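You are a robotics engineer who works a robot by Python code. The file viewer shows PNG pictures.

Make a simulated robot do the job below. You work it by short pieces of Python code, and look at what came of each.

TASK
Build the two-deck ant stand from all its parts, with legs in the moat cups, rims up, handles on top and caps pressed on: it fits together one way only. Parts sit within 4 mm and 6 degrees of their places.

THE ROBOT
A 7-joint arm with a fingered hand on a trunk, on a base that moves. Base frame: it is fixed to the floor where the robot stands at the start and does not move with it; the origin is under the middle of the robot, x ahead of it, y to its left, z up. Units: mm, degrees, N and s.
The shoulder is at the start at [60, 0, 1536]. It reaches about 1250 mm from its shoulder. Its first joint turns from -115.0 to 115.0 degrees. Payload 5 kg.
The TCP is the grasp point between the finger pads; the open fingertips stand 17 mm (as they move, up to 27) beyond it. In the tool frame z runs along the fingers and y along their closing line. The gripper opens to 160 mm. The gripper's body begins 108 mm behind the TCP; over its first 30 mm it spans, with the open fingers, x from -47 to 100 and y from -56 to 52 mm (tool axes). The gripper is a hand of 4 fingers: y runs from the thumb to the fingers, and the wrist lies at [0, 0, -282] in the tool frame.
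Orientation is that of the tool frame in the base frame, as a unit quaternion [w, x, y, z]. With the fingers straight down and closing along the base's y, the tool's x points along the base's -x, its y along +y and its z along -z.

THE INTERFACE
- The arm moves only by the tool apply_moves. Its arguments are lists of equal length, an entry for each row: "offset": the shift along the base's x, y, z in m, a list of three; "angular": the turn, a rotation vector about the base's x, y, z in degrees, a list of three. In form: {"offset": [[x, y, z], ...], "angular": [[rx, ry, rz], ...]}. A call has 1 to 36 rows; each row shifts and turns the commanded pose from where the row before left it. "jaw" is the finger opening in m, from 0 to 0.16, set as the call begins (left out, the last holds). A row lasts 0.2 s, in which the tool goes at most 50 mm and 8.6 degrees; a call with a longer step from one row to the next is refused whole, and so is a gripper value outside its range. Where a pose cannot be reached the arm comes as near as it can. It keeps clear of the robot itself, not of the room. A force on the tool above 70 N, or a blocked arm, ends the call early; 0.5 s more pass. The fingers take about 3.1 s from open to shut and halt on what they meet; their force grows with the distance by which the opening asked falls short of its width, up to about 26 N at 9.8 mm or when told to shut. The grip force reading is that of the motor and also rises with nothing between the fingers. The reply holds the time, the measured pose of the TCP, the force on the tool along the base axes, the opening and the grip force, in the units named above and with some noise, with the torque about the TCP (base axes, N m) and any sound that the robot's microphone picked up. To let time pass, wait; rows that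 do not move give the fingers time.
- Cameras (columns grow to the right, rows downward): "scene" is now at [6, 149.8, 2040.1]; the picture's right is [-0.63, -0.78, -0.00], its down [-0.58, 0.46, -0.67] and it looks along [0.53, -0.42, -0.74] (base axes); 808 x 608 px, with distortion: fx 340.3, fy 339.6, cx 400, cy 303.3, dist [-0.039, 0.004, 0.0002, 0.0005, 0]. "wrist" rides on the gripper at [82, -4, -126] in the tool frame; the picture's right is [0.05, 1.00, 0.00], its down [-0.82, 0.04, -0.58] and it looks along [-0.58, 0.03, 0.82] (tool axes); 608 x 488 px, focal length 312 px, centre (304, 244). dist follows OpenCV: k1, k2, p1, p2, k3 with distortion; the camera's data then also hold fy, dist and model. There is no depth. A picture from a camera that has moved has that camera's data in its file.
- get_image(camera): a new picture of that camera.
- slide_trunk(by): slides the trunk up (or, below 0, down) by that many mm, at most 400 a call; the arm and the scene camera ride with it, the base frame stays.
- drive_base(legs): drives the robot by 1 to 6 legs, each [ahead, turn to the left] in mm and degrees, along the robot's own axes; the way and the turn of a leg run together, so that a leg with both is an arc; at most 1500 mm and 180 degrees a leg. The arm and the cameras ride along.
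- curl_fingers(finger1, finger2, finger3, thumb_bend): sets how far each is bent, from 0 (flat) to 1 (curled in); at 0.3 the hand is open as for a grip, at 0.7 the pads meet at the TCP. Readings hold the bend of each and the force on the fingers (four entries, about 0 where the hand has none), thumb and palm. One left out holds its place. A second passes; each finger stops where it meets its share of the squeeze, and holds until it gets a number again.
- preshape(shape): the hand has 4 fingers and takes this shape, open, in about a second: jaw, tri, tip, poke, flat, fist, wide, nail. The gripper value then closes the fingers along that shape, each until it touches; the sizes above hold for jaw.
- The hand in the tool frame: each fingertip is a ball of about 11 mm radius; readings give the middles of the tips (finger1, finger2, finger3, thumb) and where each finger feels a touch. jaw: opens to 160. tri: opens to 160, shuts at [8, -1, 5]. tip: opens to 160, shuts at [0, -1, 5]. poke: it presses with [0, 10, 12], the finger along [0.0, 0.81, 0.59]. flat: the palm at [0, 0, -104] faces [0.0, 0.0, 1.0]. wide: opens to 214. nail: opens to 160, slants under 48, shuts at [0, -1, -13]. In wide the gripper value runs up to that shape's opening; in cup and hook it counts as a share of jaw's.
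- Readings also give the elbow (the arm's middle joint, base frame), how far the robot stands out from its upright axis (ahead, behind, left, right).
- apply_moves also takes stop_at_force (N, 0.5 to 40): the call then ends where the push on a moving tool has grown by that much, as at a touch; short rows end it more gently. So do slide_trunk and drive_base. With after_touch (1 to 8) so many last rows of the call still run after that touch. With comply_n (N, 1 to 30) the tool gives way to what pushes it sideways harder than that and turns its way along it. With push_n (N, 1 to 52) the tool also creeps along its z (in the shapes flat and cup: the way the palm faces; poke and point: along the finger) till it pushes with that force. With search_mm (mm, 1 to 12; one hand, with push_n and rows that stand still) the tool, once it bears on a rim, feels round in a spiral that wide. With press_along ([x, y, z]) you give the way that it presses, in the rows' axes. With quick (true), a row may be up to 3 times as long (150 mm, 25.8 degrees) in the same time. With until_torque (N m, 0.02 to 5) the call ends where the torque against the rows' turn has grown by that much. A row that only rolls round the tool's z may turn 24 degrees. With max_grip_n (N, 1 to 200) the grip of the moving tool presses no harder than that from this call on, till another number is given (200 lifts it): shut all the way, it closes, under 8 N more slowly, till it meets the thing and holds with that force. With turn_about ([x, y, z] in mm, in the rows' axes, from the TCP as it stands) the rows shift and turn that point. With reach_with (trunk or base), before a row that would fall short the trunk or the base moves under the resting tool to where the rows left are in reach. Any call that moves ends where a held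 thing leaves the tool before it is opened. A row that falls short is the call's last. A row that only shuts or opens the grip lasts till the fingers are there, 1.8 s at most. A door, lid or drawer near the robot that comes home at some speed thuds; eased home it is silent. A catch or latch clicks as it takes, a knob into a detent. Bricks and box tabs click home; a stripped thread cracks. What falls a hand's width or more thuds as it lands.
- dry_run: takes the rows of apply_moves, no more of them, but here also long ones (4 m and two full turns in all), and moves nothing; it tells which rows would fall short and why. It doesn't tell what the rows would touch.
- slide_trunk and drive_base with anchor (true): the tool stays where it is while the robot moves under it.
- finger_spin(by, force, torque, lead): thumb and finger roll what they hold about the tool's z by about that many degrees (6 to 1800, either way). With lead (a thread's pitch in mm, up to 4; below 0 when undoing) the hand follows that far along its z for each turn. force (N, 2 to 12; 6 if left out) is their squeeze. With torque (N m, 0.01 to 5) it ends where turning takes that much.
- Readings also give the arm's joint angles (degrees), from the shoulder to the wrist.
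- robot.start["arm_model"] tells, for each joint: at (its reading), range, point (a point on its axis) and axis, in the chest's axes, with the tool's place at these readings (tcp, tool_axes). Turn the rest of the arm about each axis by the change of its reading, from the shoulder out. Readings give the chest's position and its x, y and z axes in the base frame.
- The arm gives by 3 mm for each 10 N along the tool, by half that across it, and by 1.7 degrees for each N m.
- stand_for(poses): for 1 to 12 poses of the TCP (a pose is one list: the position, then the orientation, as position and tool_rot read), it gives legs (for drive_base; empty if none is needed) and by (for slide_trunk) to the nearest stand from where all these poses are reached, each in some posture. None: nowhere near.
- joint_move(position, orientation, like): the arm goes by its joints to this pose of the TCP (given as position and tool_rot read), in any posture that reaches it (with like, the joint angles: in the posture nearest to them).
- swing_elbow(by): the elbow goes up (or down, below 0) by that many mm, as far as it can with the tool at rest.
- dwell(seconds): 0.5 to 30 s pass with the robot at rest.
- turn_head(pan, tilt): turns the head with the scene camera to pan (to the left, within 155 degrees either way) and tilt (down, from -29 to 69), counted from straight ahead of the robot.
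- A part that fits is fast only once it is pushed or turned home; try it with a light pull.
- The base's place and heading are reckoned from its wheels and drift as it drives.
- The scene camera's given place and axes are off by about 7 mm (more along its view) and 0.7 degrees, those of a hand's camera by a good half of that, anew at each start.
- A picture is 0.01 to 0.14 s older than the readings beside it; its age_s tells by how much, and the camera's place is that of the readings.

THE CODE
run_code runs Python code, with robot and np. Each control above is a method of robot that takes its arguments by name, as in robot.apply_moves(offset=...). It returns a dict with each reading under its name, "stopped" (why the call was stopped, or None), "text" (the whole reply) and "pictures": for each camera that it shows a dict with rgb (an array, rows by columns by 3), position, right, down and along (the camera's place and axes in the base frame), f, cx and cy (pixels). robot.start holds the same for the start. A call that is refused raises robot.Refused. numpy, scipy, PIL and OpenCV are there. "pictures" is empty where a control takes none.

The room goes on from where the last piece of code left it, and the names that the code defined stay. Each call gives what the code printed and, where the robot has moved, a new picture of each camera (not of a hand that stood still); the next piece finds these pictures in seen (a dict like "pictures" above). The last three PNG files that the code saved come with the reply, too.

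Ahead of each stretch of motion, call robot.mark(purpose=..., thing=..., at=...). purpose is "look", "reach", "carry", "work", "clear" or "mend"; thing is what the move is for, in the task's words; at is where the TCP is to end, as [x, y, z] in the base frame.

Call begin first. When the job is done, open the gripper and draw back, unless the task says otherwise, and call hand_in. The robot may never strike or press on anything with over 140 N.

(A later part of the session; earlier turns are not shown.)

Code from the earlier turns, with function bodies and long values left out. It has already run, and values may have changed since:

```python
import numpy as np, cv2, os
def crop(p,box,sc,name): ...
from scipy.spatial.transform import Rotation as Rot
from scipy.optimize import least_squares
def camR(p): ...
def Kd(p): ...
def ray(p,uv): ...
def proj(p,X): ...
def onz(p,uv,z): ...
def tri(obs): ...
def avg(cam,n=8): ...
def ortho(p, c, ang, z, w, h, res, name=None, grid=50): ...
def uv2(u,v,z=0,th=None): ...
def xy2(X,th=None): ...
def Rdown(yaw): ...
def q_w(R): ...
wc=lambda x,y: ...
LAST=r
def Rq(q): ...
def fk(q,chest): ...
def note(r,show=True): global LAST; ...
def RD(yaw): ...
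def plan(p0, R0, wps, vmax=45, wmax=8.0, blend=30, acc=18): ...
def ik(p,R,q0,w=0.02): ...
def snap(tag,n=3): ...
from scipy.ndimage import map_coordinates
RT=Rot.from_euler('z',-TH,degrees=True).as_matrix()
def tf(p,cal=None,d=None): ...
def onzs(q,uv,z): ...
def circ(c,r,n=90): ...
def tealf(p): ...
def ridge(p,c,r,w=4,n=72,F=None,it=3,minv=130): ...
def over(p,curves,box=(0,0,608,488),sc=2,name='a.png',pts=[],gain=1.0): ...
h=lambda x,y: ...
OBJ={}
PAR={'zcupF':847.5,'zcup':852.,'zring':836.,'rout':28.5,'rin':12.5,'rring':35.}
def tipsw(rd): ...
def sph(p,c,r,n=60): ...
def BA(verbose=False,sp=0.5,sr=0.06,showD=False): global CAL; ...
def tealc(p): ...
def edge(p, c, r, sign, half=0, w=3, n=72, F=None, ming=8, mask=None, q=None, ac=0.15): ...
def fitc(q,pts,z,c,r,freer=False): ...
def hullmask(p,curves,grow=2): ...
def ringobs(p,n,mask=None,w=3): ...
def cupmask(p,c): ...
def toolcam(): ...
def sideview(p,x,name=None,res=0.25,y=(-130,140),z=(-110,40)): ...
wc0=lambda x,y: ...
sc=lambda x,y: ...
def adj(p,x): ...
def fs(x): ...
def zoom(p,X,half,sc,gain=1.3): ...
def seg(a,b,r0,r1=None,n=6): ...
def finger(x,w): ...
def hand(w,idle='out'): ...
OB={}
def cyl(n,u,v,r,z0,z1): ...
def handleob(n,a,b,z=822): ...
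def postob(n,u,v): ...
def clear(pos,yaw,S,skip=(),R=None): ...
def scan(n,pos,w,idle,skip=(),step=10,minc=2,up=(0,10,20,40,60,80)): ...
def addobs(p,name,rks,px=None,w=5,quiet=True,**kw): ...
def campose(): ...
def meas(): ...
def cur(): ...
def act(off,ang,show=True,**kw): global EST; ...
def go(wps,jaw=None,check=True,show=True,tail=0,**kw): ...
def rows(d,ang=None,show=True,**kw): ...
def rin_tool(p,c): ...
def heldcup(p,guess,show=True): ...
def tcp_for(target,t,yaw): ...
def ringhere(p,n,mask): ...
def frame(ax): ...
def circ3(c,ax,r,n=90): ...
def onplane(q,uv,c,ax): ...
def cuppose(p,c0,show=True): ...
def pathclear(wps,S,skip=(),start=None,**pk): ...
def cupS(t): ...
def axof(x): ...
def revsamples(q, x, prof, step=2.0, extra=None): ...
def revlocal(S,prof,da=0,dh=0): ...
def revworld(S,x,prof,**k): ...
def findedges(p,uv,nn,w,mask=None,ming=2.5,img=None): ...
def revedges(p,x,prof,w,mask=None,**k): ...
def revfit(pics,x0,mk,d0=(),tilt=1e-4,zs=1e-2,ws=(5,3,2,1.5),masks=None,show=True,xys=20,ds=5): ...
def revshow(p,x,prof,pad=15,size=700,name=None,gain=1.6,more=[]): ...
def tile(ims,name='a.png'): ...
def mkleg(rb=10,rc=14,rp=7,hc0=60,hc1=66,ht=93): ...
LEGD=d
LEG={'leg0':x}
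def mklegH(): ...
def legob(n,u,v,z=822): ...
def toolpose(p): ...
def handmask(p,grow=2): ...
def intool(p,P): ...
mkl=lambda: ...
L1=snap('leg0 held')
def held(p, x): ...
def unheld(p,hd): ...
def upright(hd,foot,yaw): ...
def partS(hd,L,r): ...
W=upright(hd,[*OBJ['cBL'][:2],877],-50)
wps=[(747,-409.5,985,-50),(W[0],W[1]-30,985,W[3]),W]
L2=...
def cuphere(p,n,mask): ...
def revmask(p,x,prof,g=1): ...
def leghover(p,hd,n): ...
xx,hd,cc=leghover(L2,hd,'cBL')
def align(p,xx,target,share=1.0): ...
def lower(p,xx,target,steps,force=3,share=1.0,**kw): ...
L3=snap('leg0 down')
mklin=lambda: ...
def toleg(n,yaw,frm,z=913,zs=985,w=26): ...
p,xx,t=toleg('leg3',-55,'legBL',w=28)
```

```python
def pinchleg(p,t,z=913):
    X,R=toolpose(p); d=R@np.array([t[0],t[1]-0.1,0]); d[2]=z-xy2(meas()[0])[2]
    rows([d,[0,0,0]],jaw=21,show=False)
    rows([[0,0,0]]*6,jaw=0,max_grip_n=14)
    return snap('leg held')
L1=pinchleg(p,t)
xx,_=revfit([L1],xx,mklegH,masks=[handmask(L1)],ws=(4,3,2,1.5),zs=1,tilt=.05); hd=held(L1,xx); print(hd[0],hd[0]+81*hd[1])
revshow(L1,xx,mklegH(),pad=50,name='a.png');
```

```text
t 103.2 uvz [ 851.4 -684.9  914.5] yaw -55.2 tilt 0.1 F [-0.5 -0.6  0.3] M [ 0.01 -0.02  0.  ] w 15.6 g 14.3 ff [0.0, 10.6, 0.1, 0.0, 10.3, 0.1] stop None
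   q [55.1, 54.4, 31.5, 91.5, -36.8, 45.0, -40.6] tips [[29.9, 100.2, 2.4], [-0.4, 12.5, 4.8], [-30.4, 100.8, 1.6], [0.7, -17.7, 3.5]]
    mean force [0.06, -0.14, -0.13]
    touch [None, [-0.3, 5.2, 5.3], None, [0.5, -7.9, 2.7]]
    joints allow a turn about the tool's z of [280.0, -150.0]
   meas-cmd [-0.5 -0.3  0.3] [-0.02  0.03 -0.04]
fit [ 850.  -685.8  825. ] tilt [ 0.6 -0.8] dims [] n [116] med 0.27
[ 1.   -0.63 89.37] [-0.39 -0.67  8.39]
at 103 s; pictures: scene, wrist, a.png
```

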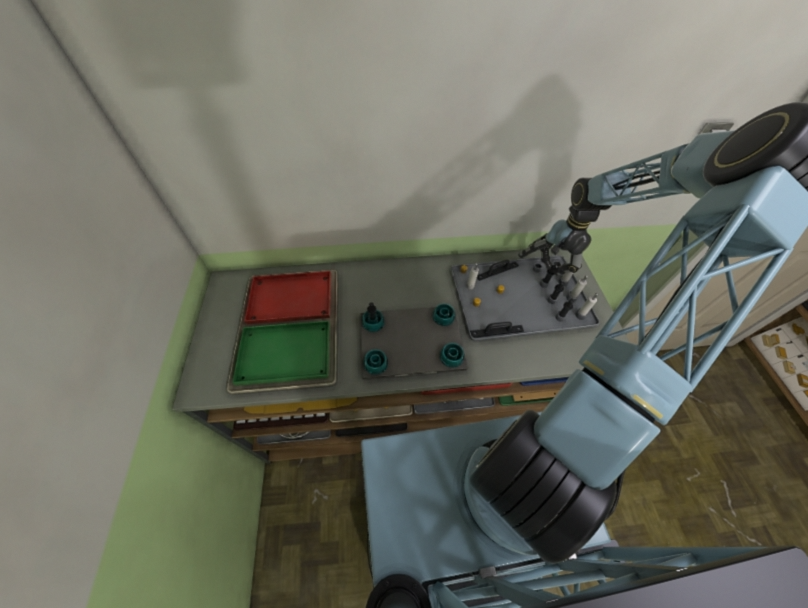

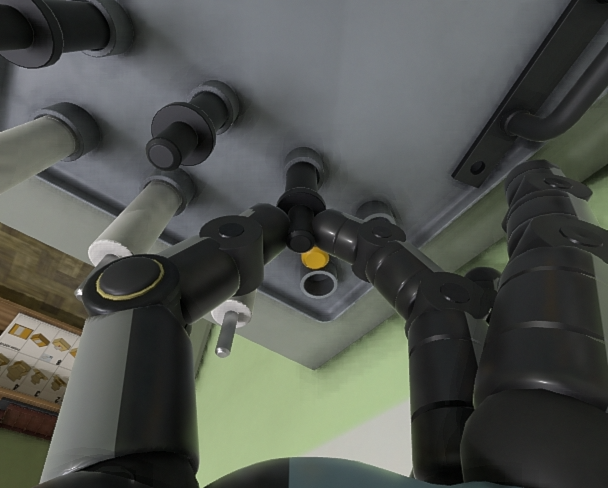

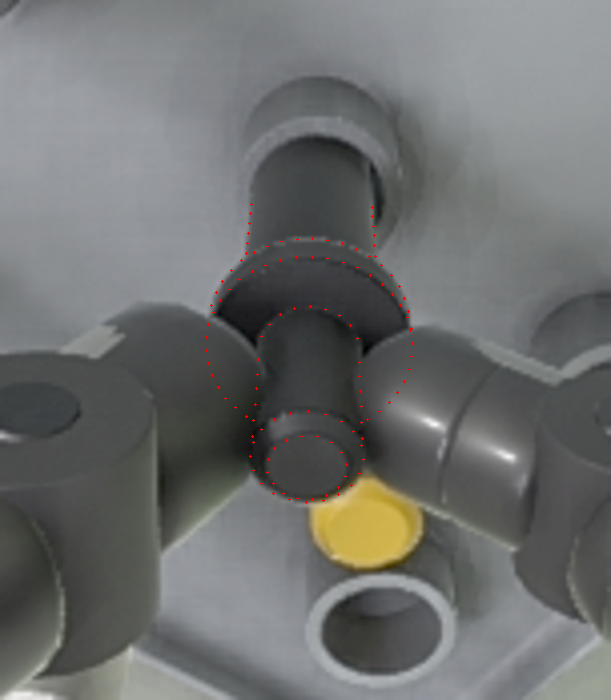

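```python
def carryleg(n,cup,hd,yaw,zs=985):
    OB.pop(n,None); p0=xy2(cur()[0]); W=upright(hd,[*OBJ[cup][:2],875],yaw); d=np.array([W[0]-p0[0],W[1]-p0[1]]); d/=np.linalg.norm(d)
    wps=[(p0[0],p0[1],zs,cur()[1]),(W[0]-d[0]*20,W[1]-d[1]*20,zs+3,W[3]),W]
    assert pathclear(wps,np.vstack([hand(14,'both'),partS(hd,96,11)]),blend=25,skip=['holdL%d'%i for i in range(4)],acc=12)>4
    robot.mark(purpose='carry',thing='leg',at=uv2(W[0],W[1],W[2]-35).tolist())
    go(wps,blend=25,acc=12); p=snap(cup+' leg hover'); return (p,*leghover(p,hd,cup))
L2,xx,hd,cc=carryleg('leg3','cFL',hd,-55)
```

```text
rows 19 clearance (9.0, 'cFL', [619.0, -92.0, 964.0])
t 107.5 uvz [620.1 -91.2 962.7] yaw -54.9 tilt 1.0 F [-0.  -1.1  0. ] M [ 0.02 -0.01  0.03] w 15.4 g 14.1 ff [0.1, 10.0, 0.1, 0.0, 10.2, 0.0] stop None
   q [-0.7, 28.6, 29.4, 136.3, -39.7, 23.3, 31.0] tips [[30.1, 98.8, 3.2], [-0.4, 12.5, 4.8], [-29.5, 100.4, 3.2], [0.7, -17.7, 3.5]]
    touch [None, [-0.6, 6.4, 3.8], None, [-0.4, -8.2, 3.1]]
    joints allow a turn about the tool's z of [240.0, -230.0]
   meas-cmd [ 0.9  0.2 -1.1] [-0.04  0.04  0.09]
fit [619.9 -94.6 874.7] tilt [0.5 1. ] dims [] n [161] med 0.24
foot in tool [ 0.21 -1.63 89.24] peg [-0.46 -0.44  8.25]
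cup cFL [618.68 -93.32 863.5 ] map [619.2 -92.8 863.4] [60, 30] 0.16
corr [ -1.21   1.27 -11.18]
at 107 s; pictures: scene, wrist, a.png
```

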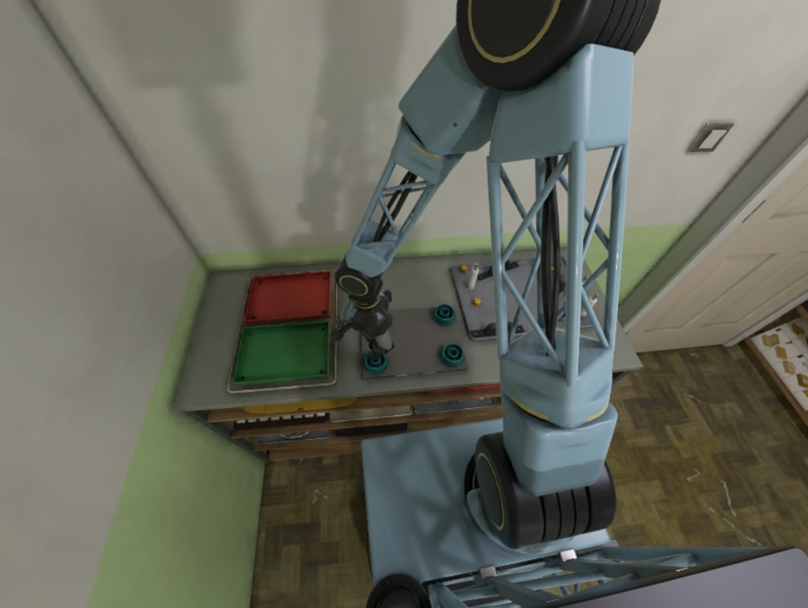

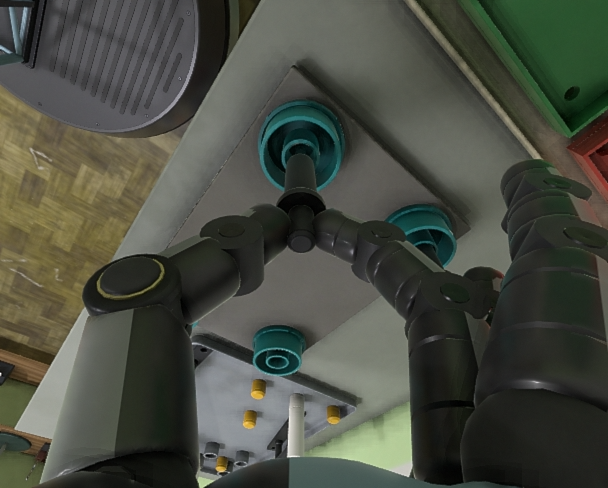

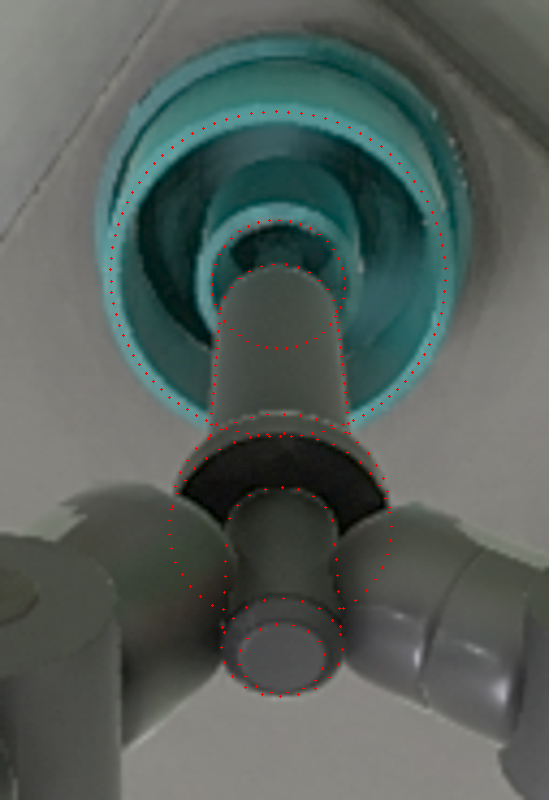

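```python
def seatleg(L2,xx,cc,hd):
    lower(L2,xx,cc,[4,4,3,3,4,4,4,4,3,2,2,2,2,2]); p=snap('leg down')
    x2,_=revfit([p],unheld(p,hd),mklin,masks=[handmask(p)],ws=(4,3,2,1.5),zs=.7,tilt=.03); revshow(p,x2,mklin(),pad=45,name='b.png'); return x2
x2=seatleg(L2,xx,cc,hd)
assert x2[2]<843
legob('legFL',*cc[:2],837)
robot.mark(purpose='clear',thing='leg 2',at=uv2(620,-93,970).tolist())
rows([[0,0,0]],jaw=28,show=False); L5=snap('legFL free')
LEG['leg2'][:2]+=[0,1.0]
p,xx,t=toleg('leg2',-50,'legFL',w=28)
```

```text
align [-1.99 -0.28  0.03] [ 0.99 -0.5   0.  ]
t 110.5 uvz [618.4 -93.2 928.2] yaw -54.9 tilt 1.2 F [-0.  -0.8  0.2] M [-0.02 -0.03 -0.01] w 15.5 g 14.1 ff [0.0, 11.0, 0.0, 0.0, 10.7, 0.1] stop stopped in row 13: the force on the tool changed by as much as was asked; the commanded pose now lies on the row's line, as far along as the tool got
   q [-6.6, 31.7, 22.2, 137.2, -45.2, 16.8, 36.2] tips [[30.1, 98.8, 3.2], [-0.4, 13.4, 3.8], [-29.5, 100.4, 3.2], [0.7, -17.7, 3.5]]
    touch [None, [-0.2, 5.9, 3.6], None, [-0.3, -7.9, 2.9]]
    joints allow a turn about the tool's z of [250.0, -230.0]
    stopped in row 13 the force on the tool changed by as much as was asked; the commanded pose now lies on the row's line, as far along as the tool got
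fit [618.6 -93.2 838.5] tilt [-0.1 -1. ] dims [] n [119] med 0.31
rows 18 clearance (25.5, 'post1', [783.0, -687.0, 913.0])
t 116.3 uvz [ 784.7 -683.8  913.1] yaw -49.9 tilt 0.1 F [ 0.  -0.1 -0.6] M [-0.01 -0.01 -0.03] w 27.8 g 0.0 ff [0.0, 0.0, 0.0, 0.0, 0.0, 0.1] stop None
   q [60.2, 50.4, 32.0, 101.5, -39.4, 40.0, -44.4] tips [[29.7, 125.4, -14.6], [0.4, 23.9, 6.5], [-30.2, 125.1, -15.5], [0.2, -26.7, 4.8]]
    joints allow a turn about the tool's z of [290.0, -150.0]
   meas-cmd [0.8 2.2 0.5] [ 0.05 -0.    0.02]
fit [ 782.9 -687.1  825. ] tilt [0. 0.] dims [] n [184] med 0.31
peg in tool [-0.98 -1.93  5.99]
at 116 s; pictures: scene, wrist, b.png, a.png
```

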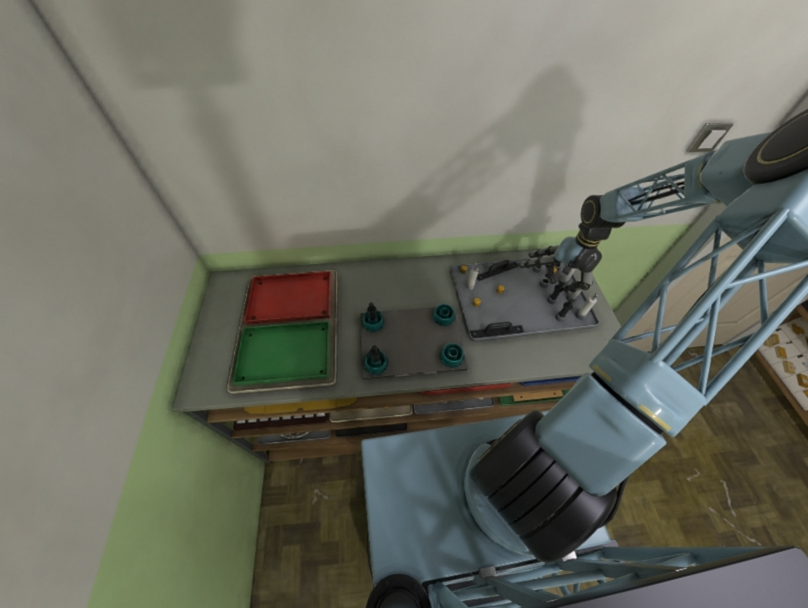

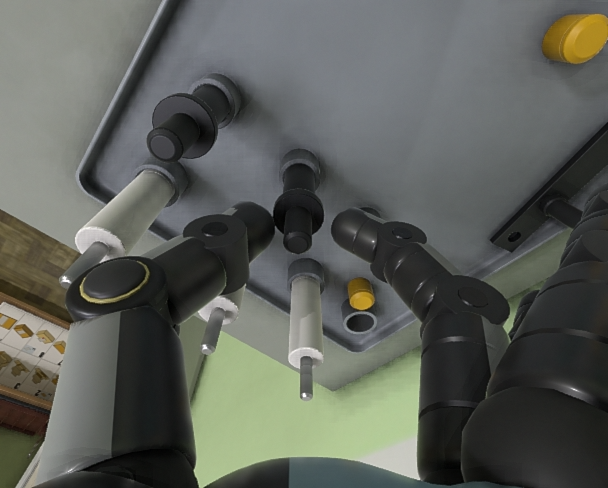

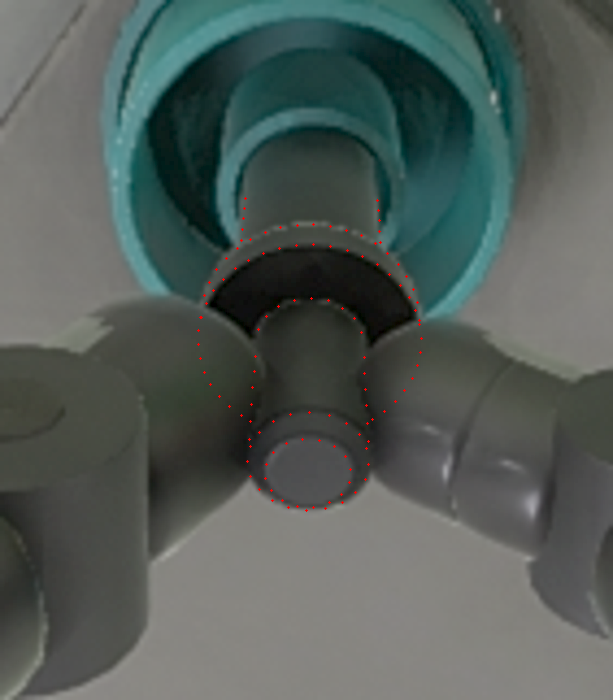

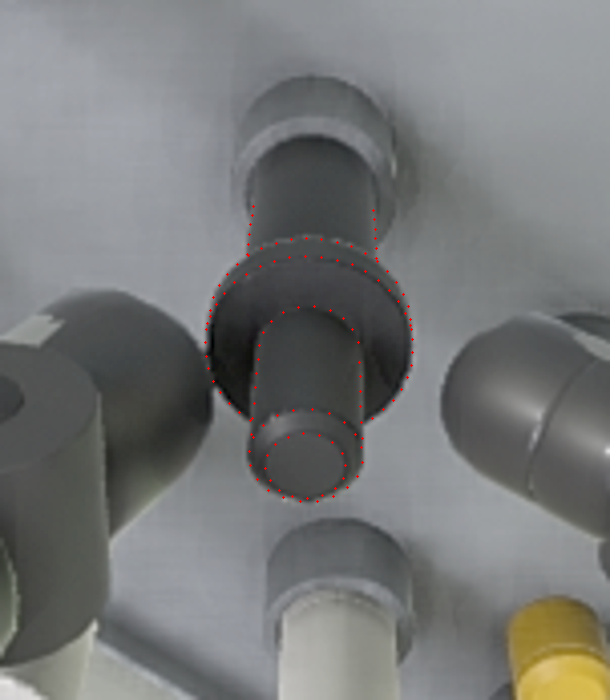

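```python
def takeleg(p,xx,t):
    L1=pinchleg(p,t+[0,0.6,0]); assert LAST['finger forces'][1]>5
    xx,_=revfit([L1],xx,mklegH,masks=[handmask(L1)],ws=(4,3,2,1.5),zs=1,tilt=.02); hd=held(L1,xx); print(hd[0],hd[0]+81*hd[1]); assert abs(hd[0][:2]).max()<6
    return hd
hd=takeleg(p,xx,t)
L2,xx,hd,cc=carryleg('leg2','cBR',hd,-50)
```

```text
t 119.5 uvz [ 783.7 -685.7  912.3] yaw -49.9 tilt 0.3 F [ 0.3 -0.2  0.2] M [ 0.05 -0.04  0.03] w 12.0 g 14.2 ff [0.1, 12.0, 0.0, 0.1, 11.8, 0.0] stop None
   q [60.3, 50.5, 32.0, 101.3, -39.4, 40.0, -44.6] tips [[29.6, 104.4, -0.5], [-0.2, 14.4, 6.1], [-29.9, 98.8, 3.4], [0.4, -18.2, 3.3]]
    mean force [0.03, 0.08, 0.07]
    touch [None, [0.1, 5.8, 4.9], None, [-1.1, -8.4, 3.0]]
    joints allow a turn about the tool's z of [290.0, -150.0]
   meas-cmd [-0.   0.6  0. ] [ 0.07 -0.08 -0.  ]
fit [ 780.6 -686.4  824.9] tilt [1.4 0.1] dims [] n [123] med 0.21
[ 1.51 -1.88 88.54] [ 0.32 -0.12  7.57]
rows 13 clearance (9.0, 'cBR', [755.0, -316.0, 964.0])
t 122.6 uvz [ 753.2 -313.8  962.4] yaw -50.1 tilt 1.4 F [ 0.4  0.6 -0.8] M [0.   0.   0.01] w 11.9 g 13.9 ff [0.0, 11.7, 0.1, 0.0, 11.8, 0.0] stop None
   q [31.2, 34.4, 32.3, 125.8, -39.2, 28.3, -6.5] tips [[30.5, 97.4, 3.7], [-0.2, 14.4, 6.1], [-30.4, 94.7, 5.7], [0.4, -18.2, 3.3]]
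    touch [None, [0.5, 6.3, 5.2], None, [-0.9, -7.5, 4.6]]
    joints allow a turn about the tool's z of [270.0, -190.0]
   meas-cmd [-0.3  1.8 -1.3] [-0.04  0.16 -0.1 ]
fit [ 754.  -317.1  873.8] tilt [1.1 1.3] dims [] n [166] med 0.27
foot in tool [ 0.86 -3.82 88.37] peg [ 0.22 -0.    7.47]
cup cBR [ 755.81 -315.67  863.51] map [ 754.6 -316.3  863.4] [58, 24] 0.15
corr [  1.76   1.48 -10.29]
at 123 s; pictures: scene, wrist, a.png
```

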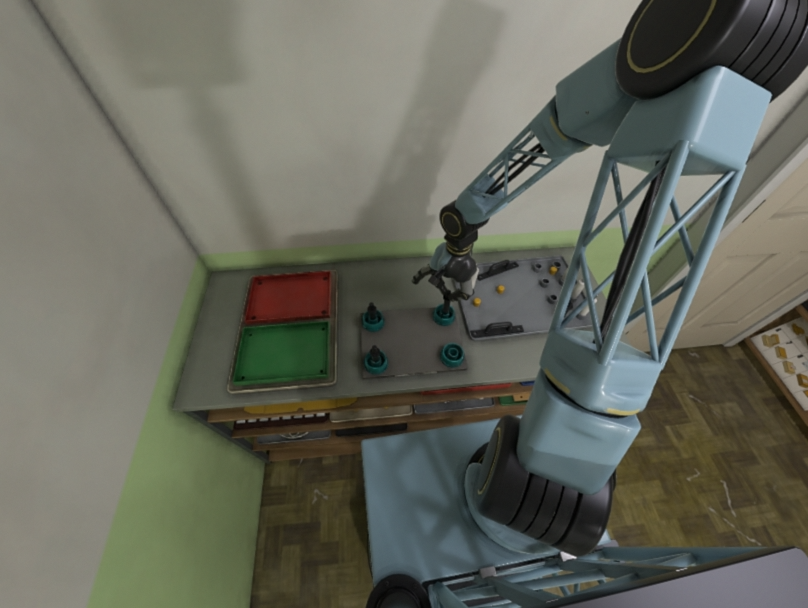

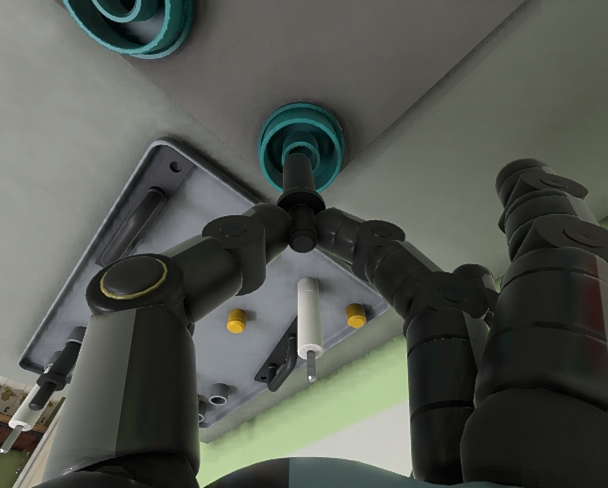

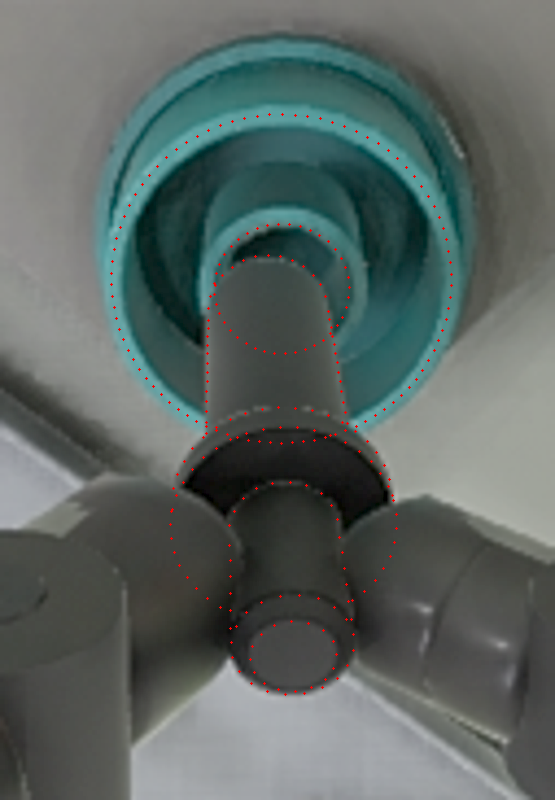

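```python
x2=seatleg(L2,xx,cc,hd)
assert x2[2]<843
legob('legBR',*cc[:2],837)
robot.mark(purpose='clear',thing='leg 3',at=uv2(755,-316,970).tolist())
rows([[0,0,0]],jaw=28,show=False); L6=snap('legBR free')
p,xx,t=toleg('leg1',-50,'legBR',w=28)
```

```text
align [ 0.09 -0.5   0.03] [ 1.28 -1.08  0.  ]
t 125.6 uvz [ 754.9 -316.   927.3] yaw -50.1 tilt 2.9 F [0.5 0.7 2. ] M [ 0.04 -0.03  0.01] w 11.9 g 13.9 ff [0.0, 13.0, 0.0, 0.1, 12.6, 0.0] stop stopped in row 13: the force on the tool changed by as much as was asked; the commanded pose now lies on the row's line, as far along as the tool got
   q [29.3, 37.3, 28.4, 126.4, -42.1, 22.7, -4.9] tips [[30.5, 97.4, 3.7], [-0.2, 14.4, 6.1], [-30.4, 94.7, 5.7], [0.1, -16.7, 3.0]]
    touch [None, [0.3, 5.7, 5.2], None, [-1.5, -7.6, 2.9]]
    joints allow a turn about the tool's z of [280.0, -190.0]
    stopped in row 13 the force on the tool changed by as much as was asked; the commanded pose now lies on the row's line, as far along as the tool got
fit [ 754.8 -314.7  839.6] tilt [ 0.9 -2.5] dims [] n [117] med 0.33
rows 12 clearance (27.0, 'post1', [714.0, -688.0, 913.0])
t 130.5 uvz [ 714.  -686.6  912.8] yaw -49.9 tilt 0.1 F [-1.1  0.2  0. ] M [-0.   -0.02  0.04] w 29.6 g 0.1 ff [0.0, 0.0, 0.0, 0.0, 0.0, 0.0] stop None
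   q [65.2, 46.5, 31.3, 110.1, -40.9, 35.1, -45.3] tips [[30.0, 125.7, -14.9], [0.3, 24.6, 5.2], [-29.8, 122.6, -13.1], [0.4, -26.9, 3.7]]
    joints allow a turn about the tool's z of [300.0, -150.0]
   meas-cmd [-0.5 -0.2  0.6] [-0.03  0.12 -0.06]
fit [ 713.9 -689.7  825.8] tilt [0. 0.] dims [] n [184] med 0.23
peg in tool [0.49 0.93 5.53]
at 131 s; pictures: scene, wrist, b.png, a.png
```

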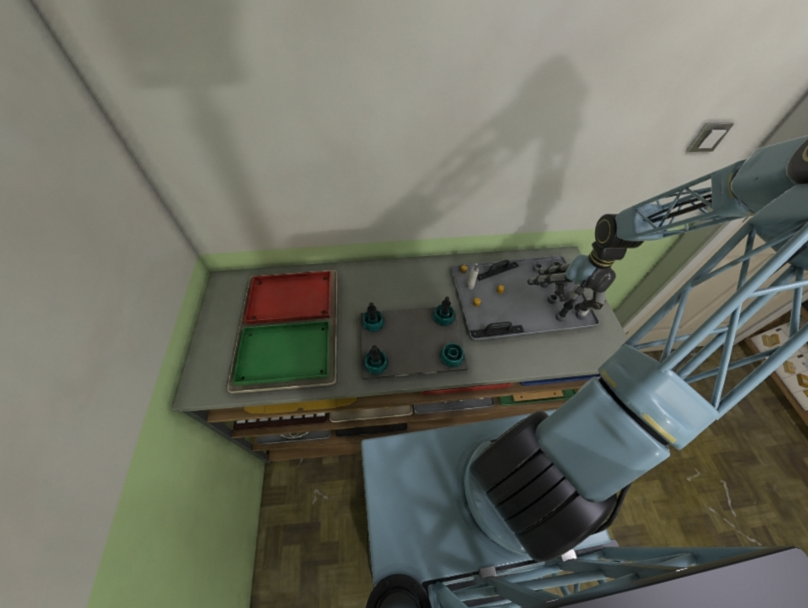

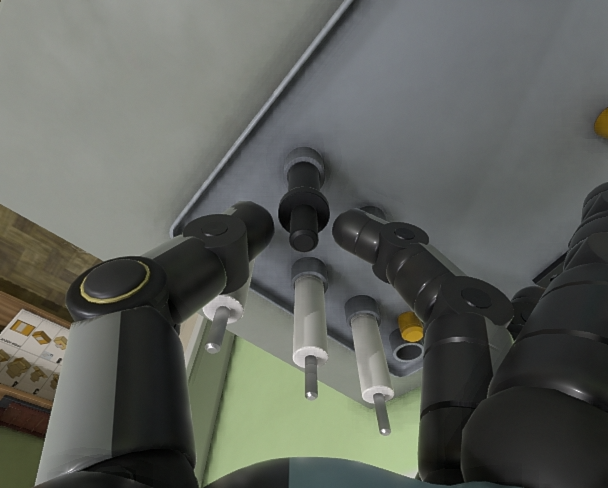

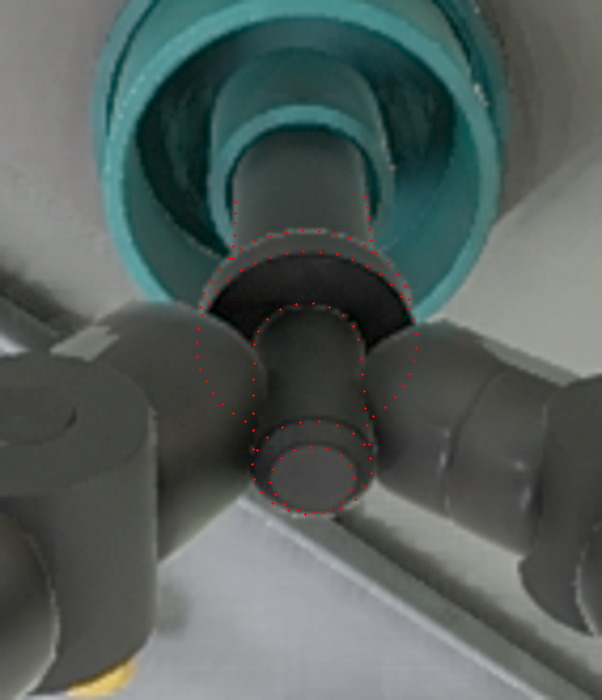

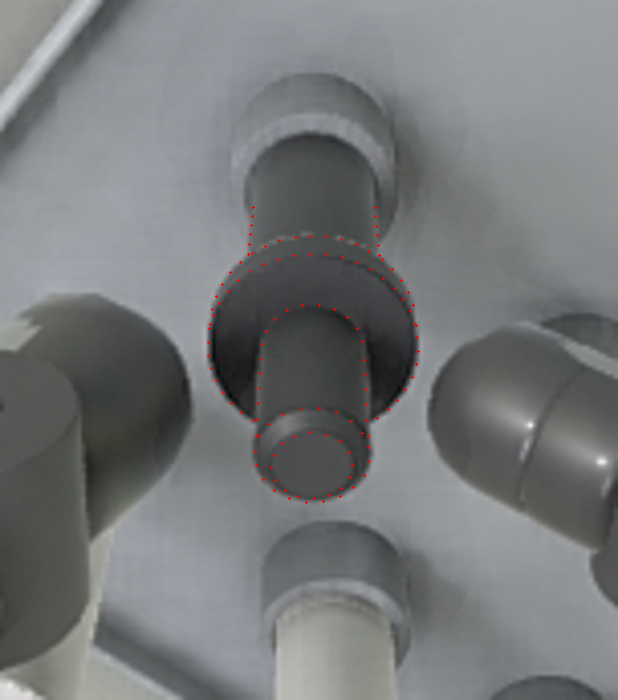

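```python
P1pic=p
hd=takeleg(p,xx,t)
L2,xx,hd,cc=carryleg('leg1','cFR',hd,-50)
```

```text
t 133.7 uvz [ 714.9 -686.6  913.2] yaw -49.9 tilt 0.1 F [ 0.7  2.  -0.4] M [ 0.13 -0.09 -0.02] w 9.3 g 14.2 ff [0.1, 13.3, 0.0, 0.0, 11.6, 0.0] stop None
   q [65.2, 46.5, 31.3, 110.2, -40.8, 34.9, -45.3] tips [[29.7, 95.3, 3.2], [-0.2, 14.8, 7.1], [-29.7, 93.9, 4.5], [-0.1, -18.2, 4.2]]
    mean force [0.82, 0.28, 0.13]
    touch [None, [1.2, 11.0, 14.6], None, [-0.6, -8.6, 3.7]]
    joints allow a turn about the tool's z of [300.0, -150.0]
   meas-cmd [ 0.5  0.3 -0.1] [ 0.15 -0.13  0.01]
fit [ 712.9 -688.2  825.6] tilt [1.1 1.1] dims [] n [123] med 0.2
[-0.43 -2.47 86.12] [-0.09 -0.01  5.16]
rows 14 clearance (9.0, 'cFR', [614.0, -313.0, 961.0])
t 137.0 uvz [ 613.6 -313.8  960. ] yaw -49.9 tilt 1.5 F [-0.4 -0.4 -0.4] M [-0.01 -0.04 -0.03] w 8.9 g 14.1 ff [0.0, 13.1, 0.0, 0.0, 12.2, 0.0] stop None
   q [31.3, 25.4, 28.7, 144.6, -43.2, 15.9, -1.3] tips [[30.0, 94.8, 3.4], [-0.1, 13.9, 6.1], [-29.2, 93.9, 5.3], [0.0, -16.3, 3.0]]
    touch [None, [-0.6, 6.8, 7.6], None, [-0.8, -6.8, 3.6]]
    joints allow a turn about the tool's z of [290.0, -200.0]
   meas-cmd [-0.8 -1.2 -1. ] [-0.39  0.1   0.05]
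fit [ 608.9 -317.5  872.4] tilt [4.1 1.7] dims [] n [156] med 0.3
foot in tool [ 0.72 -7.39 87.71] peg [-1.21  0.45  7.11]
cup cFR [ 613.81 -313.73  864.05] map [ 614.5 -313.   863.4] [57, 26] 0.19
corr [ 4.87  3.75 -8.34]
at 137 s; pictures: scene, wrist, a.png
```

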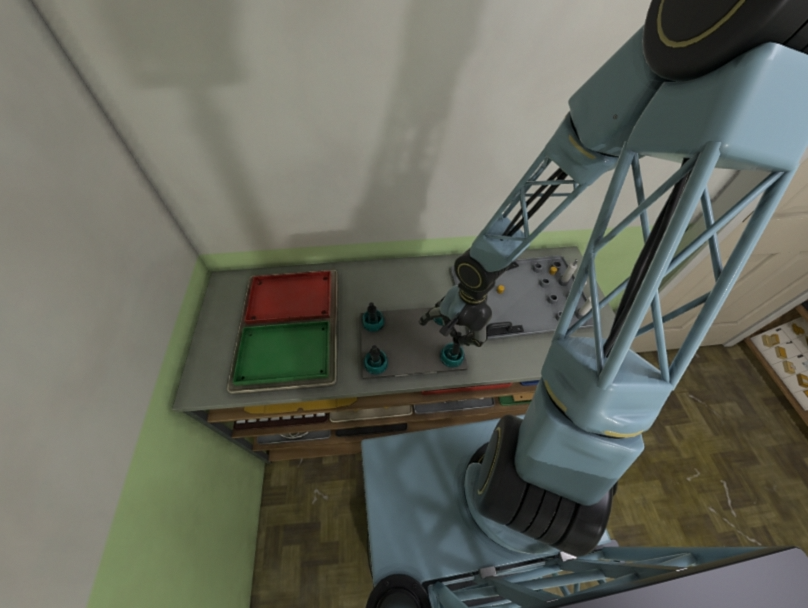

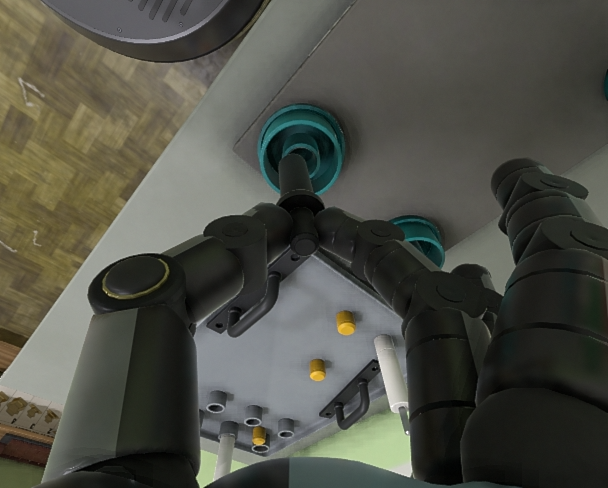

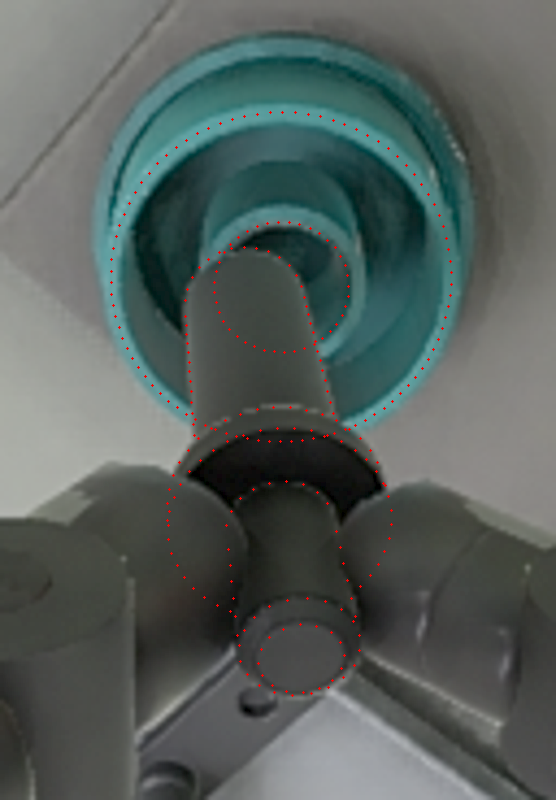

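```python
d,k=align(L2,xx,cc); rows([d/2,d/2+[0,0,-1]],[k/2,k/2]); L2=snap('leg hover2'); xx,hd,cc=leghover(L2,hd,'cFR')
assert np.linalg.norm((cc-xx[:3])[:2])<3
x2=seatleg(L2,xx,cc,hd)
```

```text
t 137.9 uvz [ 615.8 -313.   959.5] yaw -50.1 tilt 5.6 F [ 0.7 -1.1 -0.7] M [0.01 0.   0.03] w 8.9 g 14.0 ff [0.1, 13.2, 0.0, 0.0, 12.3, 0.0] stop None
   q [29.8, 24.2, 25.2, 146.7, -46.1, 9.3, 0.4] tips [[30.0, 94.8, 3.4], [-0.1, 13.9, 6.1], [-29.2, 93.9, 5.3], [0.0, -16.3, 3.0]]
    touch [None, [-0.2, 7.2, 6.8], None, [-1.0, -6.5, 4.3]]
    joints allow a turn about the tool's z of [0.0, 0.0]
   meas-cmd [ 3.2 -0.5 -0.2] [ 0.12  0.32 -0.07]
fit [ 617.4 -312.9  871.7] tilt [ 0.1 -0.2] dims [] n [156] med 0.23
foot in tool [ 0.46 -7.38 87.6 ] peg [-1.15  0.48  7.  ]
cup cFR [ 614.71 -312.7   864.13] map [ 614.5 -313.   863.4] [59, 34] 0.15
corr [-2.73  0.22 -7.61]
align [-2.85  0.48 -0.  ] [-0.17 -0.08  0.  ]
t 138.3 uvz [ 615.7 -312.9  959.5] yaw -50.0 tilt 5.6 F [ 0.5 -0.  -1.1] M [0.   0.   0.01] w 8.9 g 14.2 ff [0.1, 13.1, 0.0, 0.0, 12.2, 0.0] stop None
   q [29.8, 24.2, 25.2, 146.7, -46.1, 9.4, 0.3] tips [[30.0, 94.8, 3.4], [-0.1, 13.9, 6.1], [-29.2, 93.9, 5.3], [0.0, -16.3, 3.0]]
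    touch [None, [0.1, 6.4, 7.1], None, [-0.3, -6.9, 3.3]]
    out of reach, approached as far as the arm can row 1 (row 1: joint 4 at its end (1 is at the shoulder); short by 6.0 mm and 0.0 degrees)
    joints allow a turn about the tool's z of [290.0, -200.0]
   meas-cmd [ 4.4 -0.6 42.9] [0.22 0.24 0.02]
fit [ 617.5 -312.6  871.8] tilt [-0.1 -0.3] dims [] n [108] med 0.17
at 138 s; pictures: scene, wrist, a.png, b.png
```

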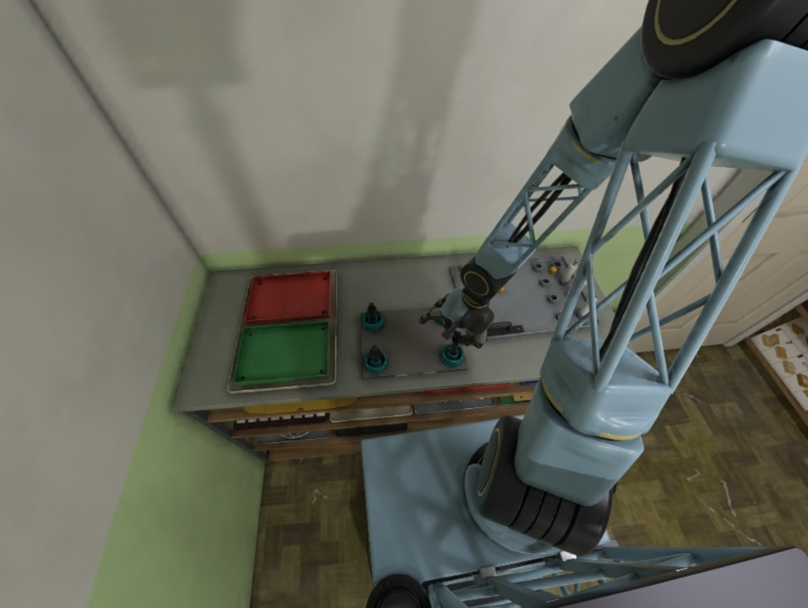

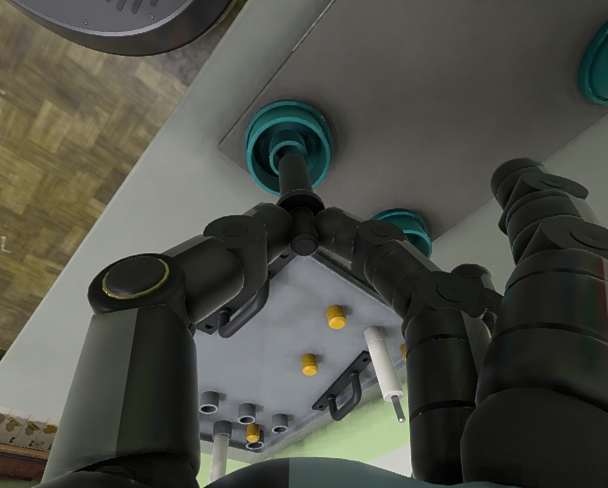

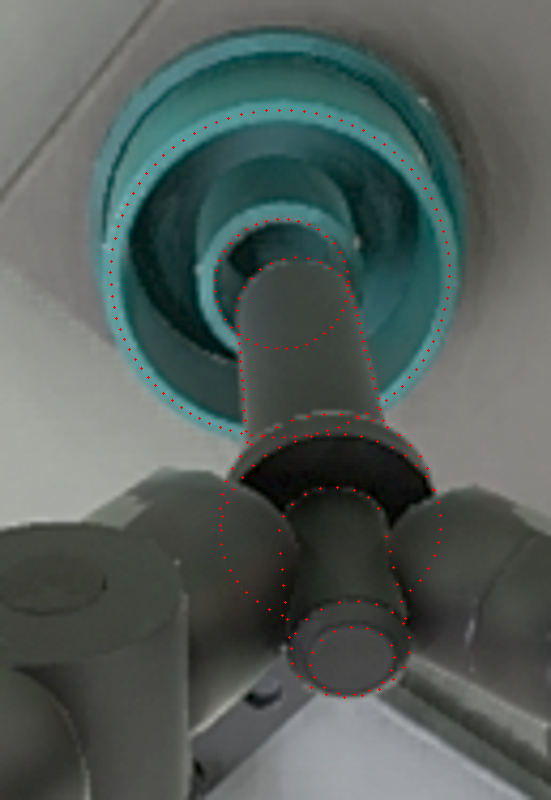

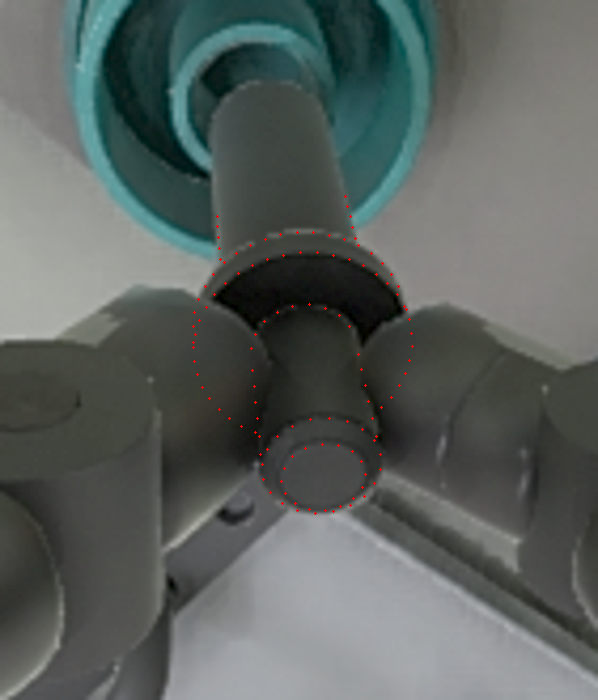

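```python
robot.mark(purpose='mend',thing='leg 4',at=uv2(613,-313,960).tolist())
note(robot.slide_trunk(by=-150,anchor=True)); EST=None
L2=snap('leg hover3'); xx,hd,cc=leghover(L2,hd,'cFR')
```

```text
t 141.8 uvz [ 616.2 -311.6  958.7] yaw -50.0 tilt 5.8 F [0.1 0.8 0.1] M [-0.    0.03 -0.01] w 9.7 g 13.8 ff [0.0, 13.6, 0.0, 0.0, 13.0, 0.0] stop None
   q [78.3, 3.8, 73.3, 142.7, -0.9, 31.5, -42.6] tips [[30.0, 94.8, 3.4], [0.0, 13.0, 6.2], [-29.2, 93.9, 5.3], [0.5, -16.9, 3.6]]
    touch [None, [0.0, 6.3, 5.5], None, [-0.9, -8.4, 4.1]]
fit [ 617.7 -311.2  871.6] tilt [-0.8 -0.7] dims [] n [155] med 0.16
foot in tool [ 0.47 -6.15 87.2 ] peg [-0.95  0.19  6.46]
cup cFR [ 613.64 -312.55  863.41] map [ 614.5 -313.   863.4] [59, 38] 0.15
corr [-4.03 -1.36 -8.16]
at 142 s; pictures: scene, wrist, a.png
```

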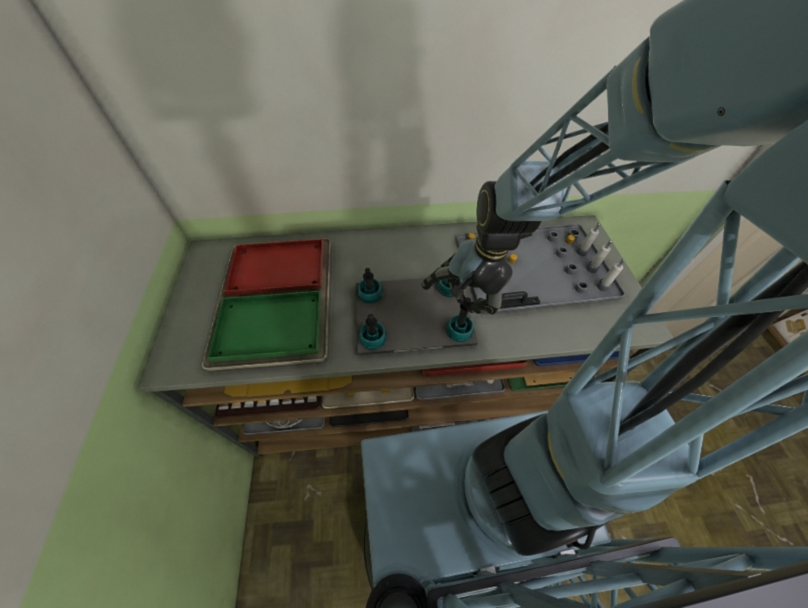

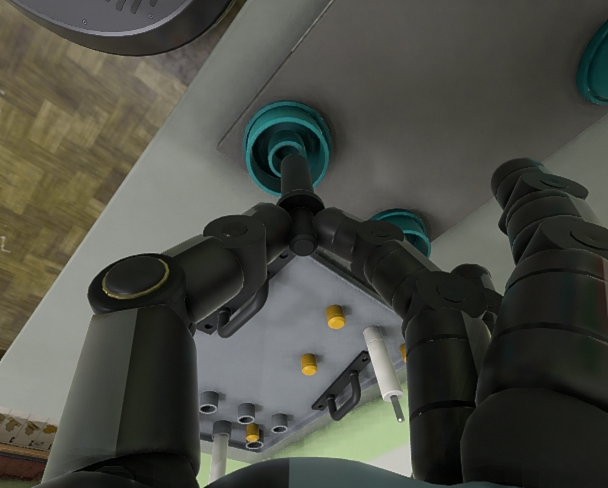

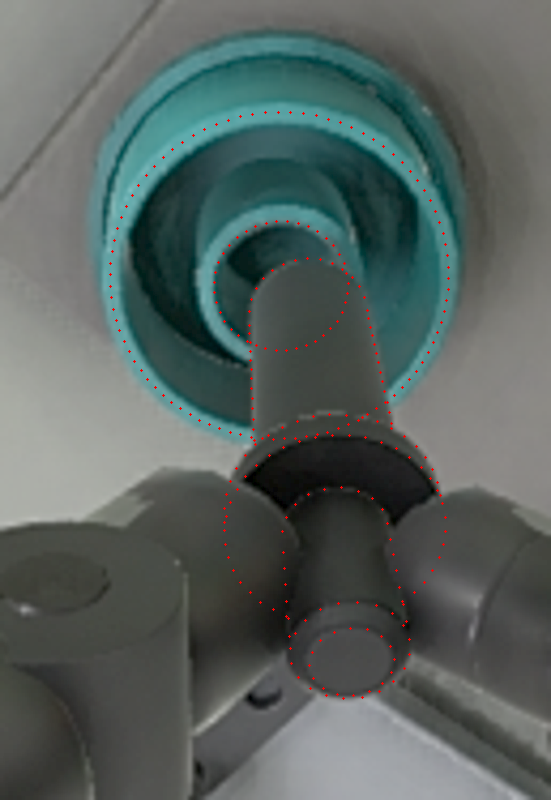

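```python
robot.mark(purpose='carry',thing='leg 4',at=uv2(613,-313,927).tolist())
d,k=align(L2,xx,cc); rows([d+[0,0,-1]],[k]); L2=snap('leg hover4'); xx,hd,cc=leghover(L2,hd,'cFR')
assert np.linalg.norm((cc-xx[:3])[:2])<2
lower(L2,xx,cc,[2,3,3,4,4,4,4,3,2,2,2,2,2],share=0.5); p=snap('leg down')
x2,_=revfit([p],unheld(p,hd),mklin,masks=[handmask(p)],ws=(4,3,2,1.5),zs=.7,tilt=.03); revshow(p,x2,mklin(),pad=45,name='b.png');
```

```text
t 142.5 uvz [ 611.9 -312.6  956.4] yaw -50.1 tilt 4.6 F [ 0.   0.  -0.9] M [0.01 0.   0.04] w 9.7 g 14.0 ff [0.0, 13.6, 0.1, 0.0, 13.0, 0.0] stop None
   q [76.9, 4.1, 72.5, 142.6, -3.0, 32.2, -40.4] tips [[30.0, 94.8, 3.4], [0.0, 13.0, 6.2], [-29.2, 93.9, 5.3], [0.5, -16.9, 3.6]]
    touch [None, [0.2, 6.2, 6.2], None, [-0.5, -8.4, 4.2]]
    joints allow a turn about the tool's z of [210.0, -200.0]
   meas-cmd [-1.  -1.3 -0.7] [-0.05  0.03  0.03]
fit [ 613.  -314.   870.6] tilt [-0.1 -0.4] dims [] n [155] med 0.24
foot in tool [ 0.9  -5.77 87.2 ] peg [-0.97  0.09  6.44]
cup cFR [ 613.48 -313.62  863.41] map [ 614.5 -313.   863.4] [59, 31] 0.15
corr [ 0.47  0.42 -7.19]
align [0.52 0.72 0.  ] [-0.2   0.03  0.  ]
t 145.3 uvz [ 612.9 -311.4  927.7] yaw -50.1 tilt 4.6 F [-0.2 -0.4  1.1] M [0.02 0.01 0.02] w 9.4 g 14.2 ff [0.0, 14.8, 0.0, 0.0, 13.9, 0.1] stop stopped in row 11: the force on the tool changed by as much as was asked; the commanded pose now lies on the row's line, as far along as the tool got
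   q [65.8, 10.7, 63.6, 144.0, -15.8, 28.1, -27.5] tips [[30.0, 94.8, 3.4], [0.0, 13.0, 6.2], [-29.2, 93.9, 5.3], [0.1, -18.0, 4.3]]
    touch [None, [0.5, 5.6, 5.0], None, [-0.4, -7.3, 4.4]]
    joints allow a turn about the tool's z of [70.0, -200.0]
    stopped in row 11 the force on the tool changed by as much as was asked; the commanded pose now lies on the row's line, as far along as the tool got
fit [ 614.9 -313.7  840.4] tilt [-0.1 -0.9] dims [] n [113] med 0.27
at 145 s; pictures: scene, wrist, a.png, b.png
```

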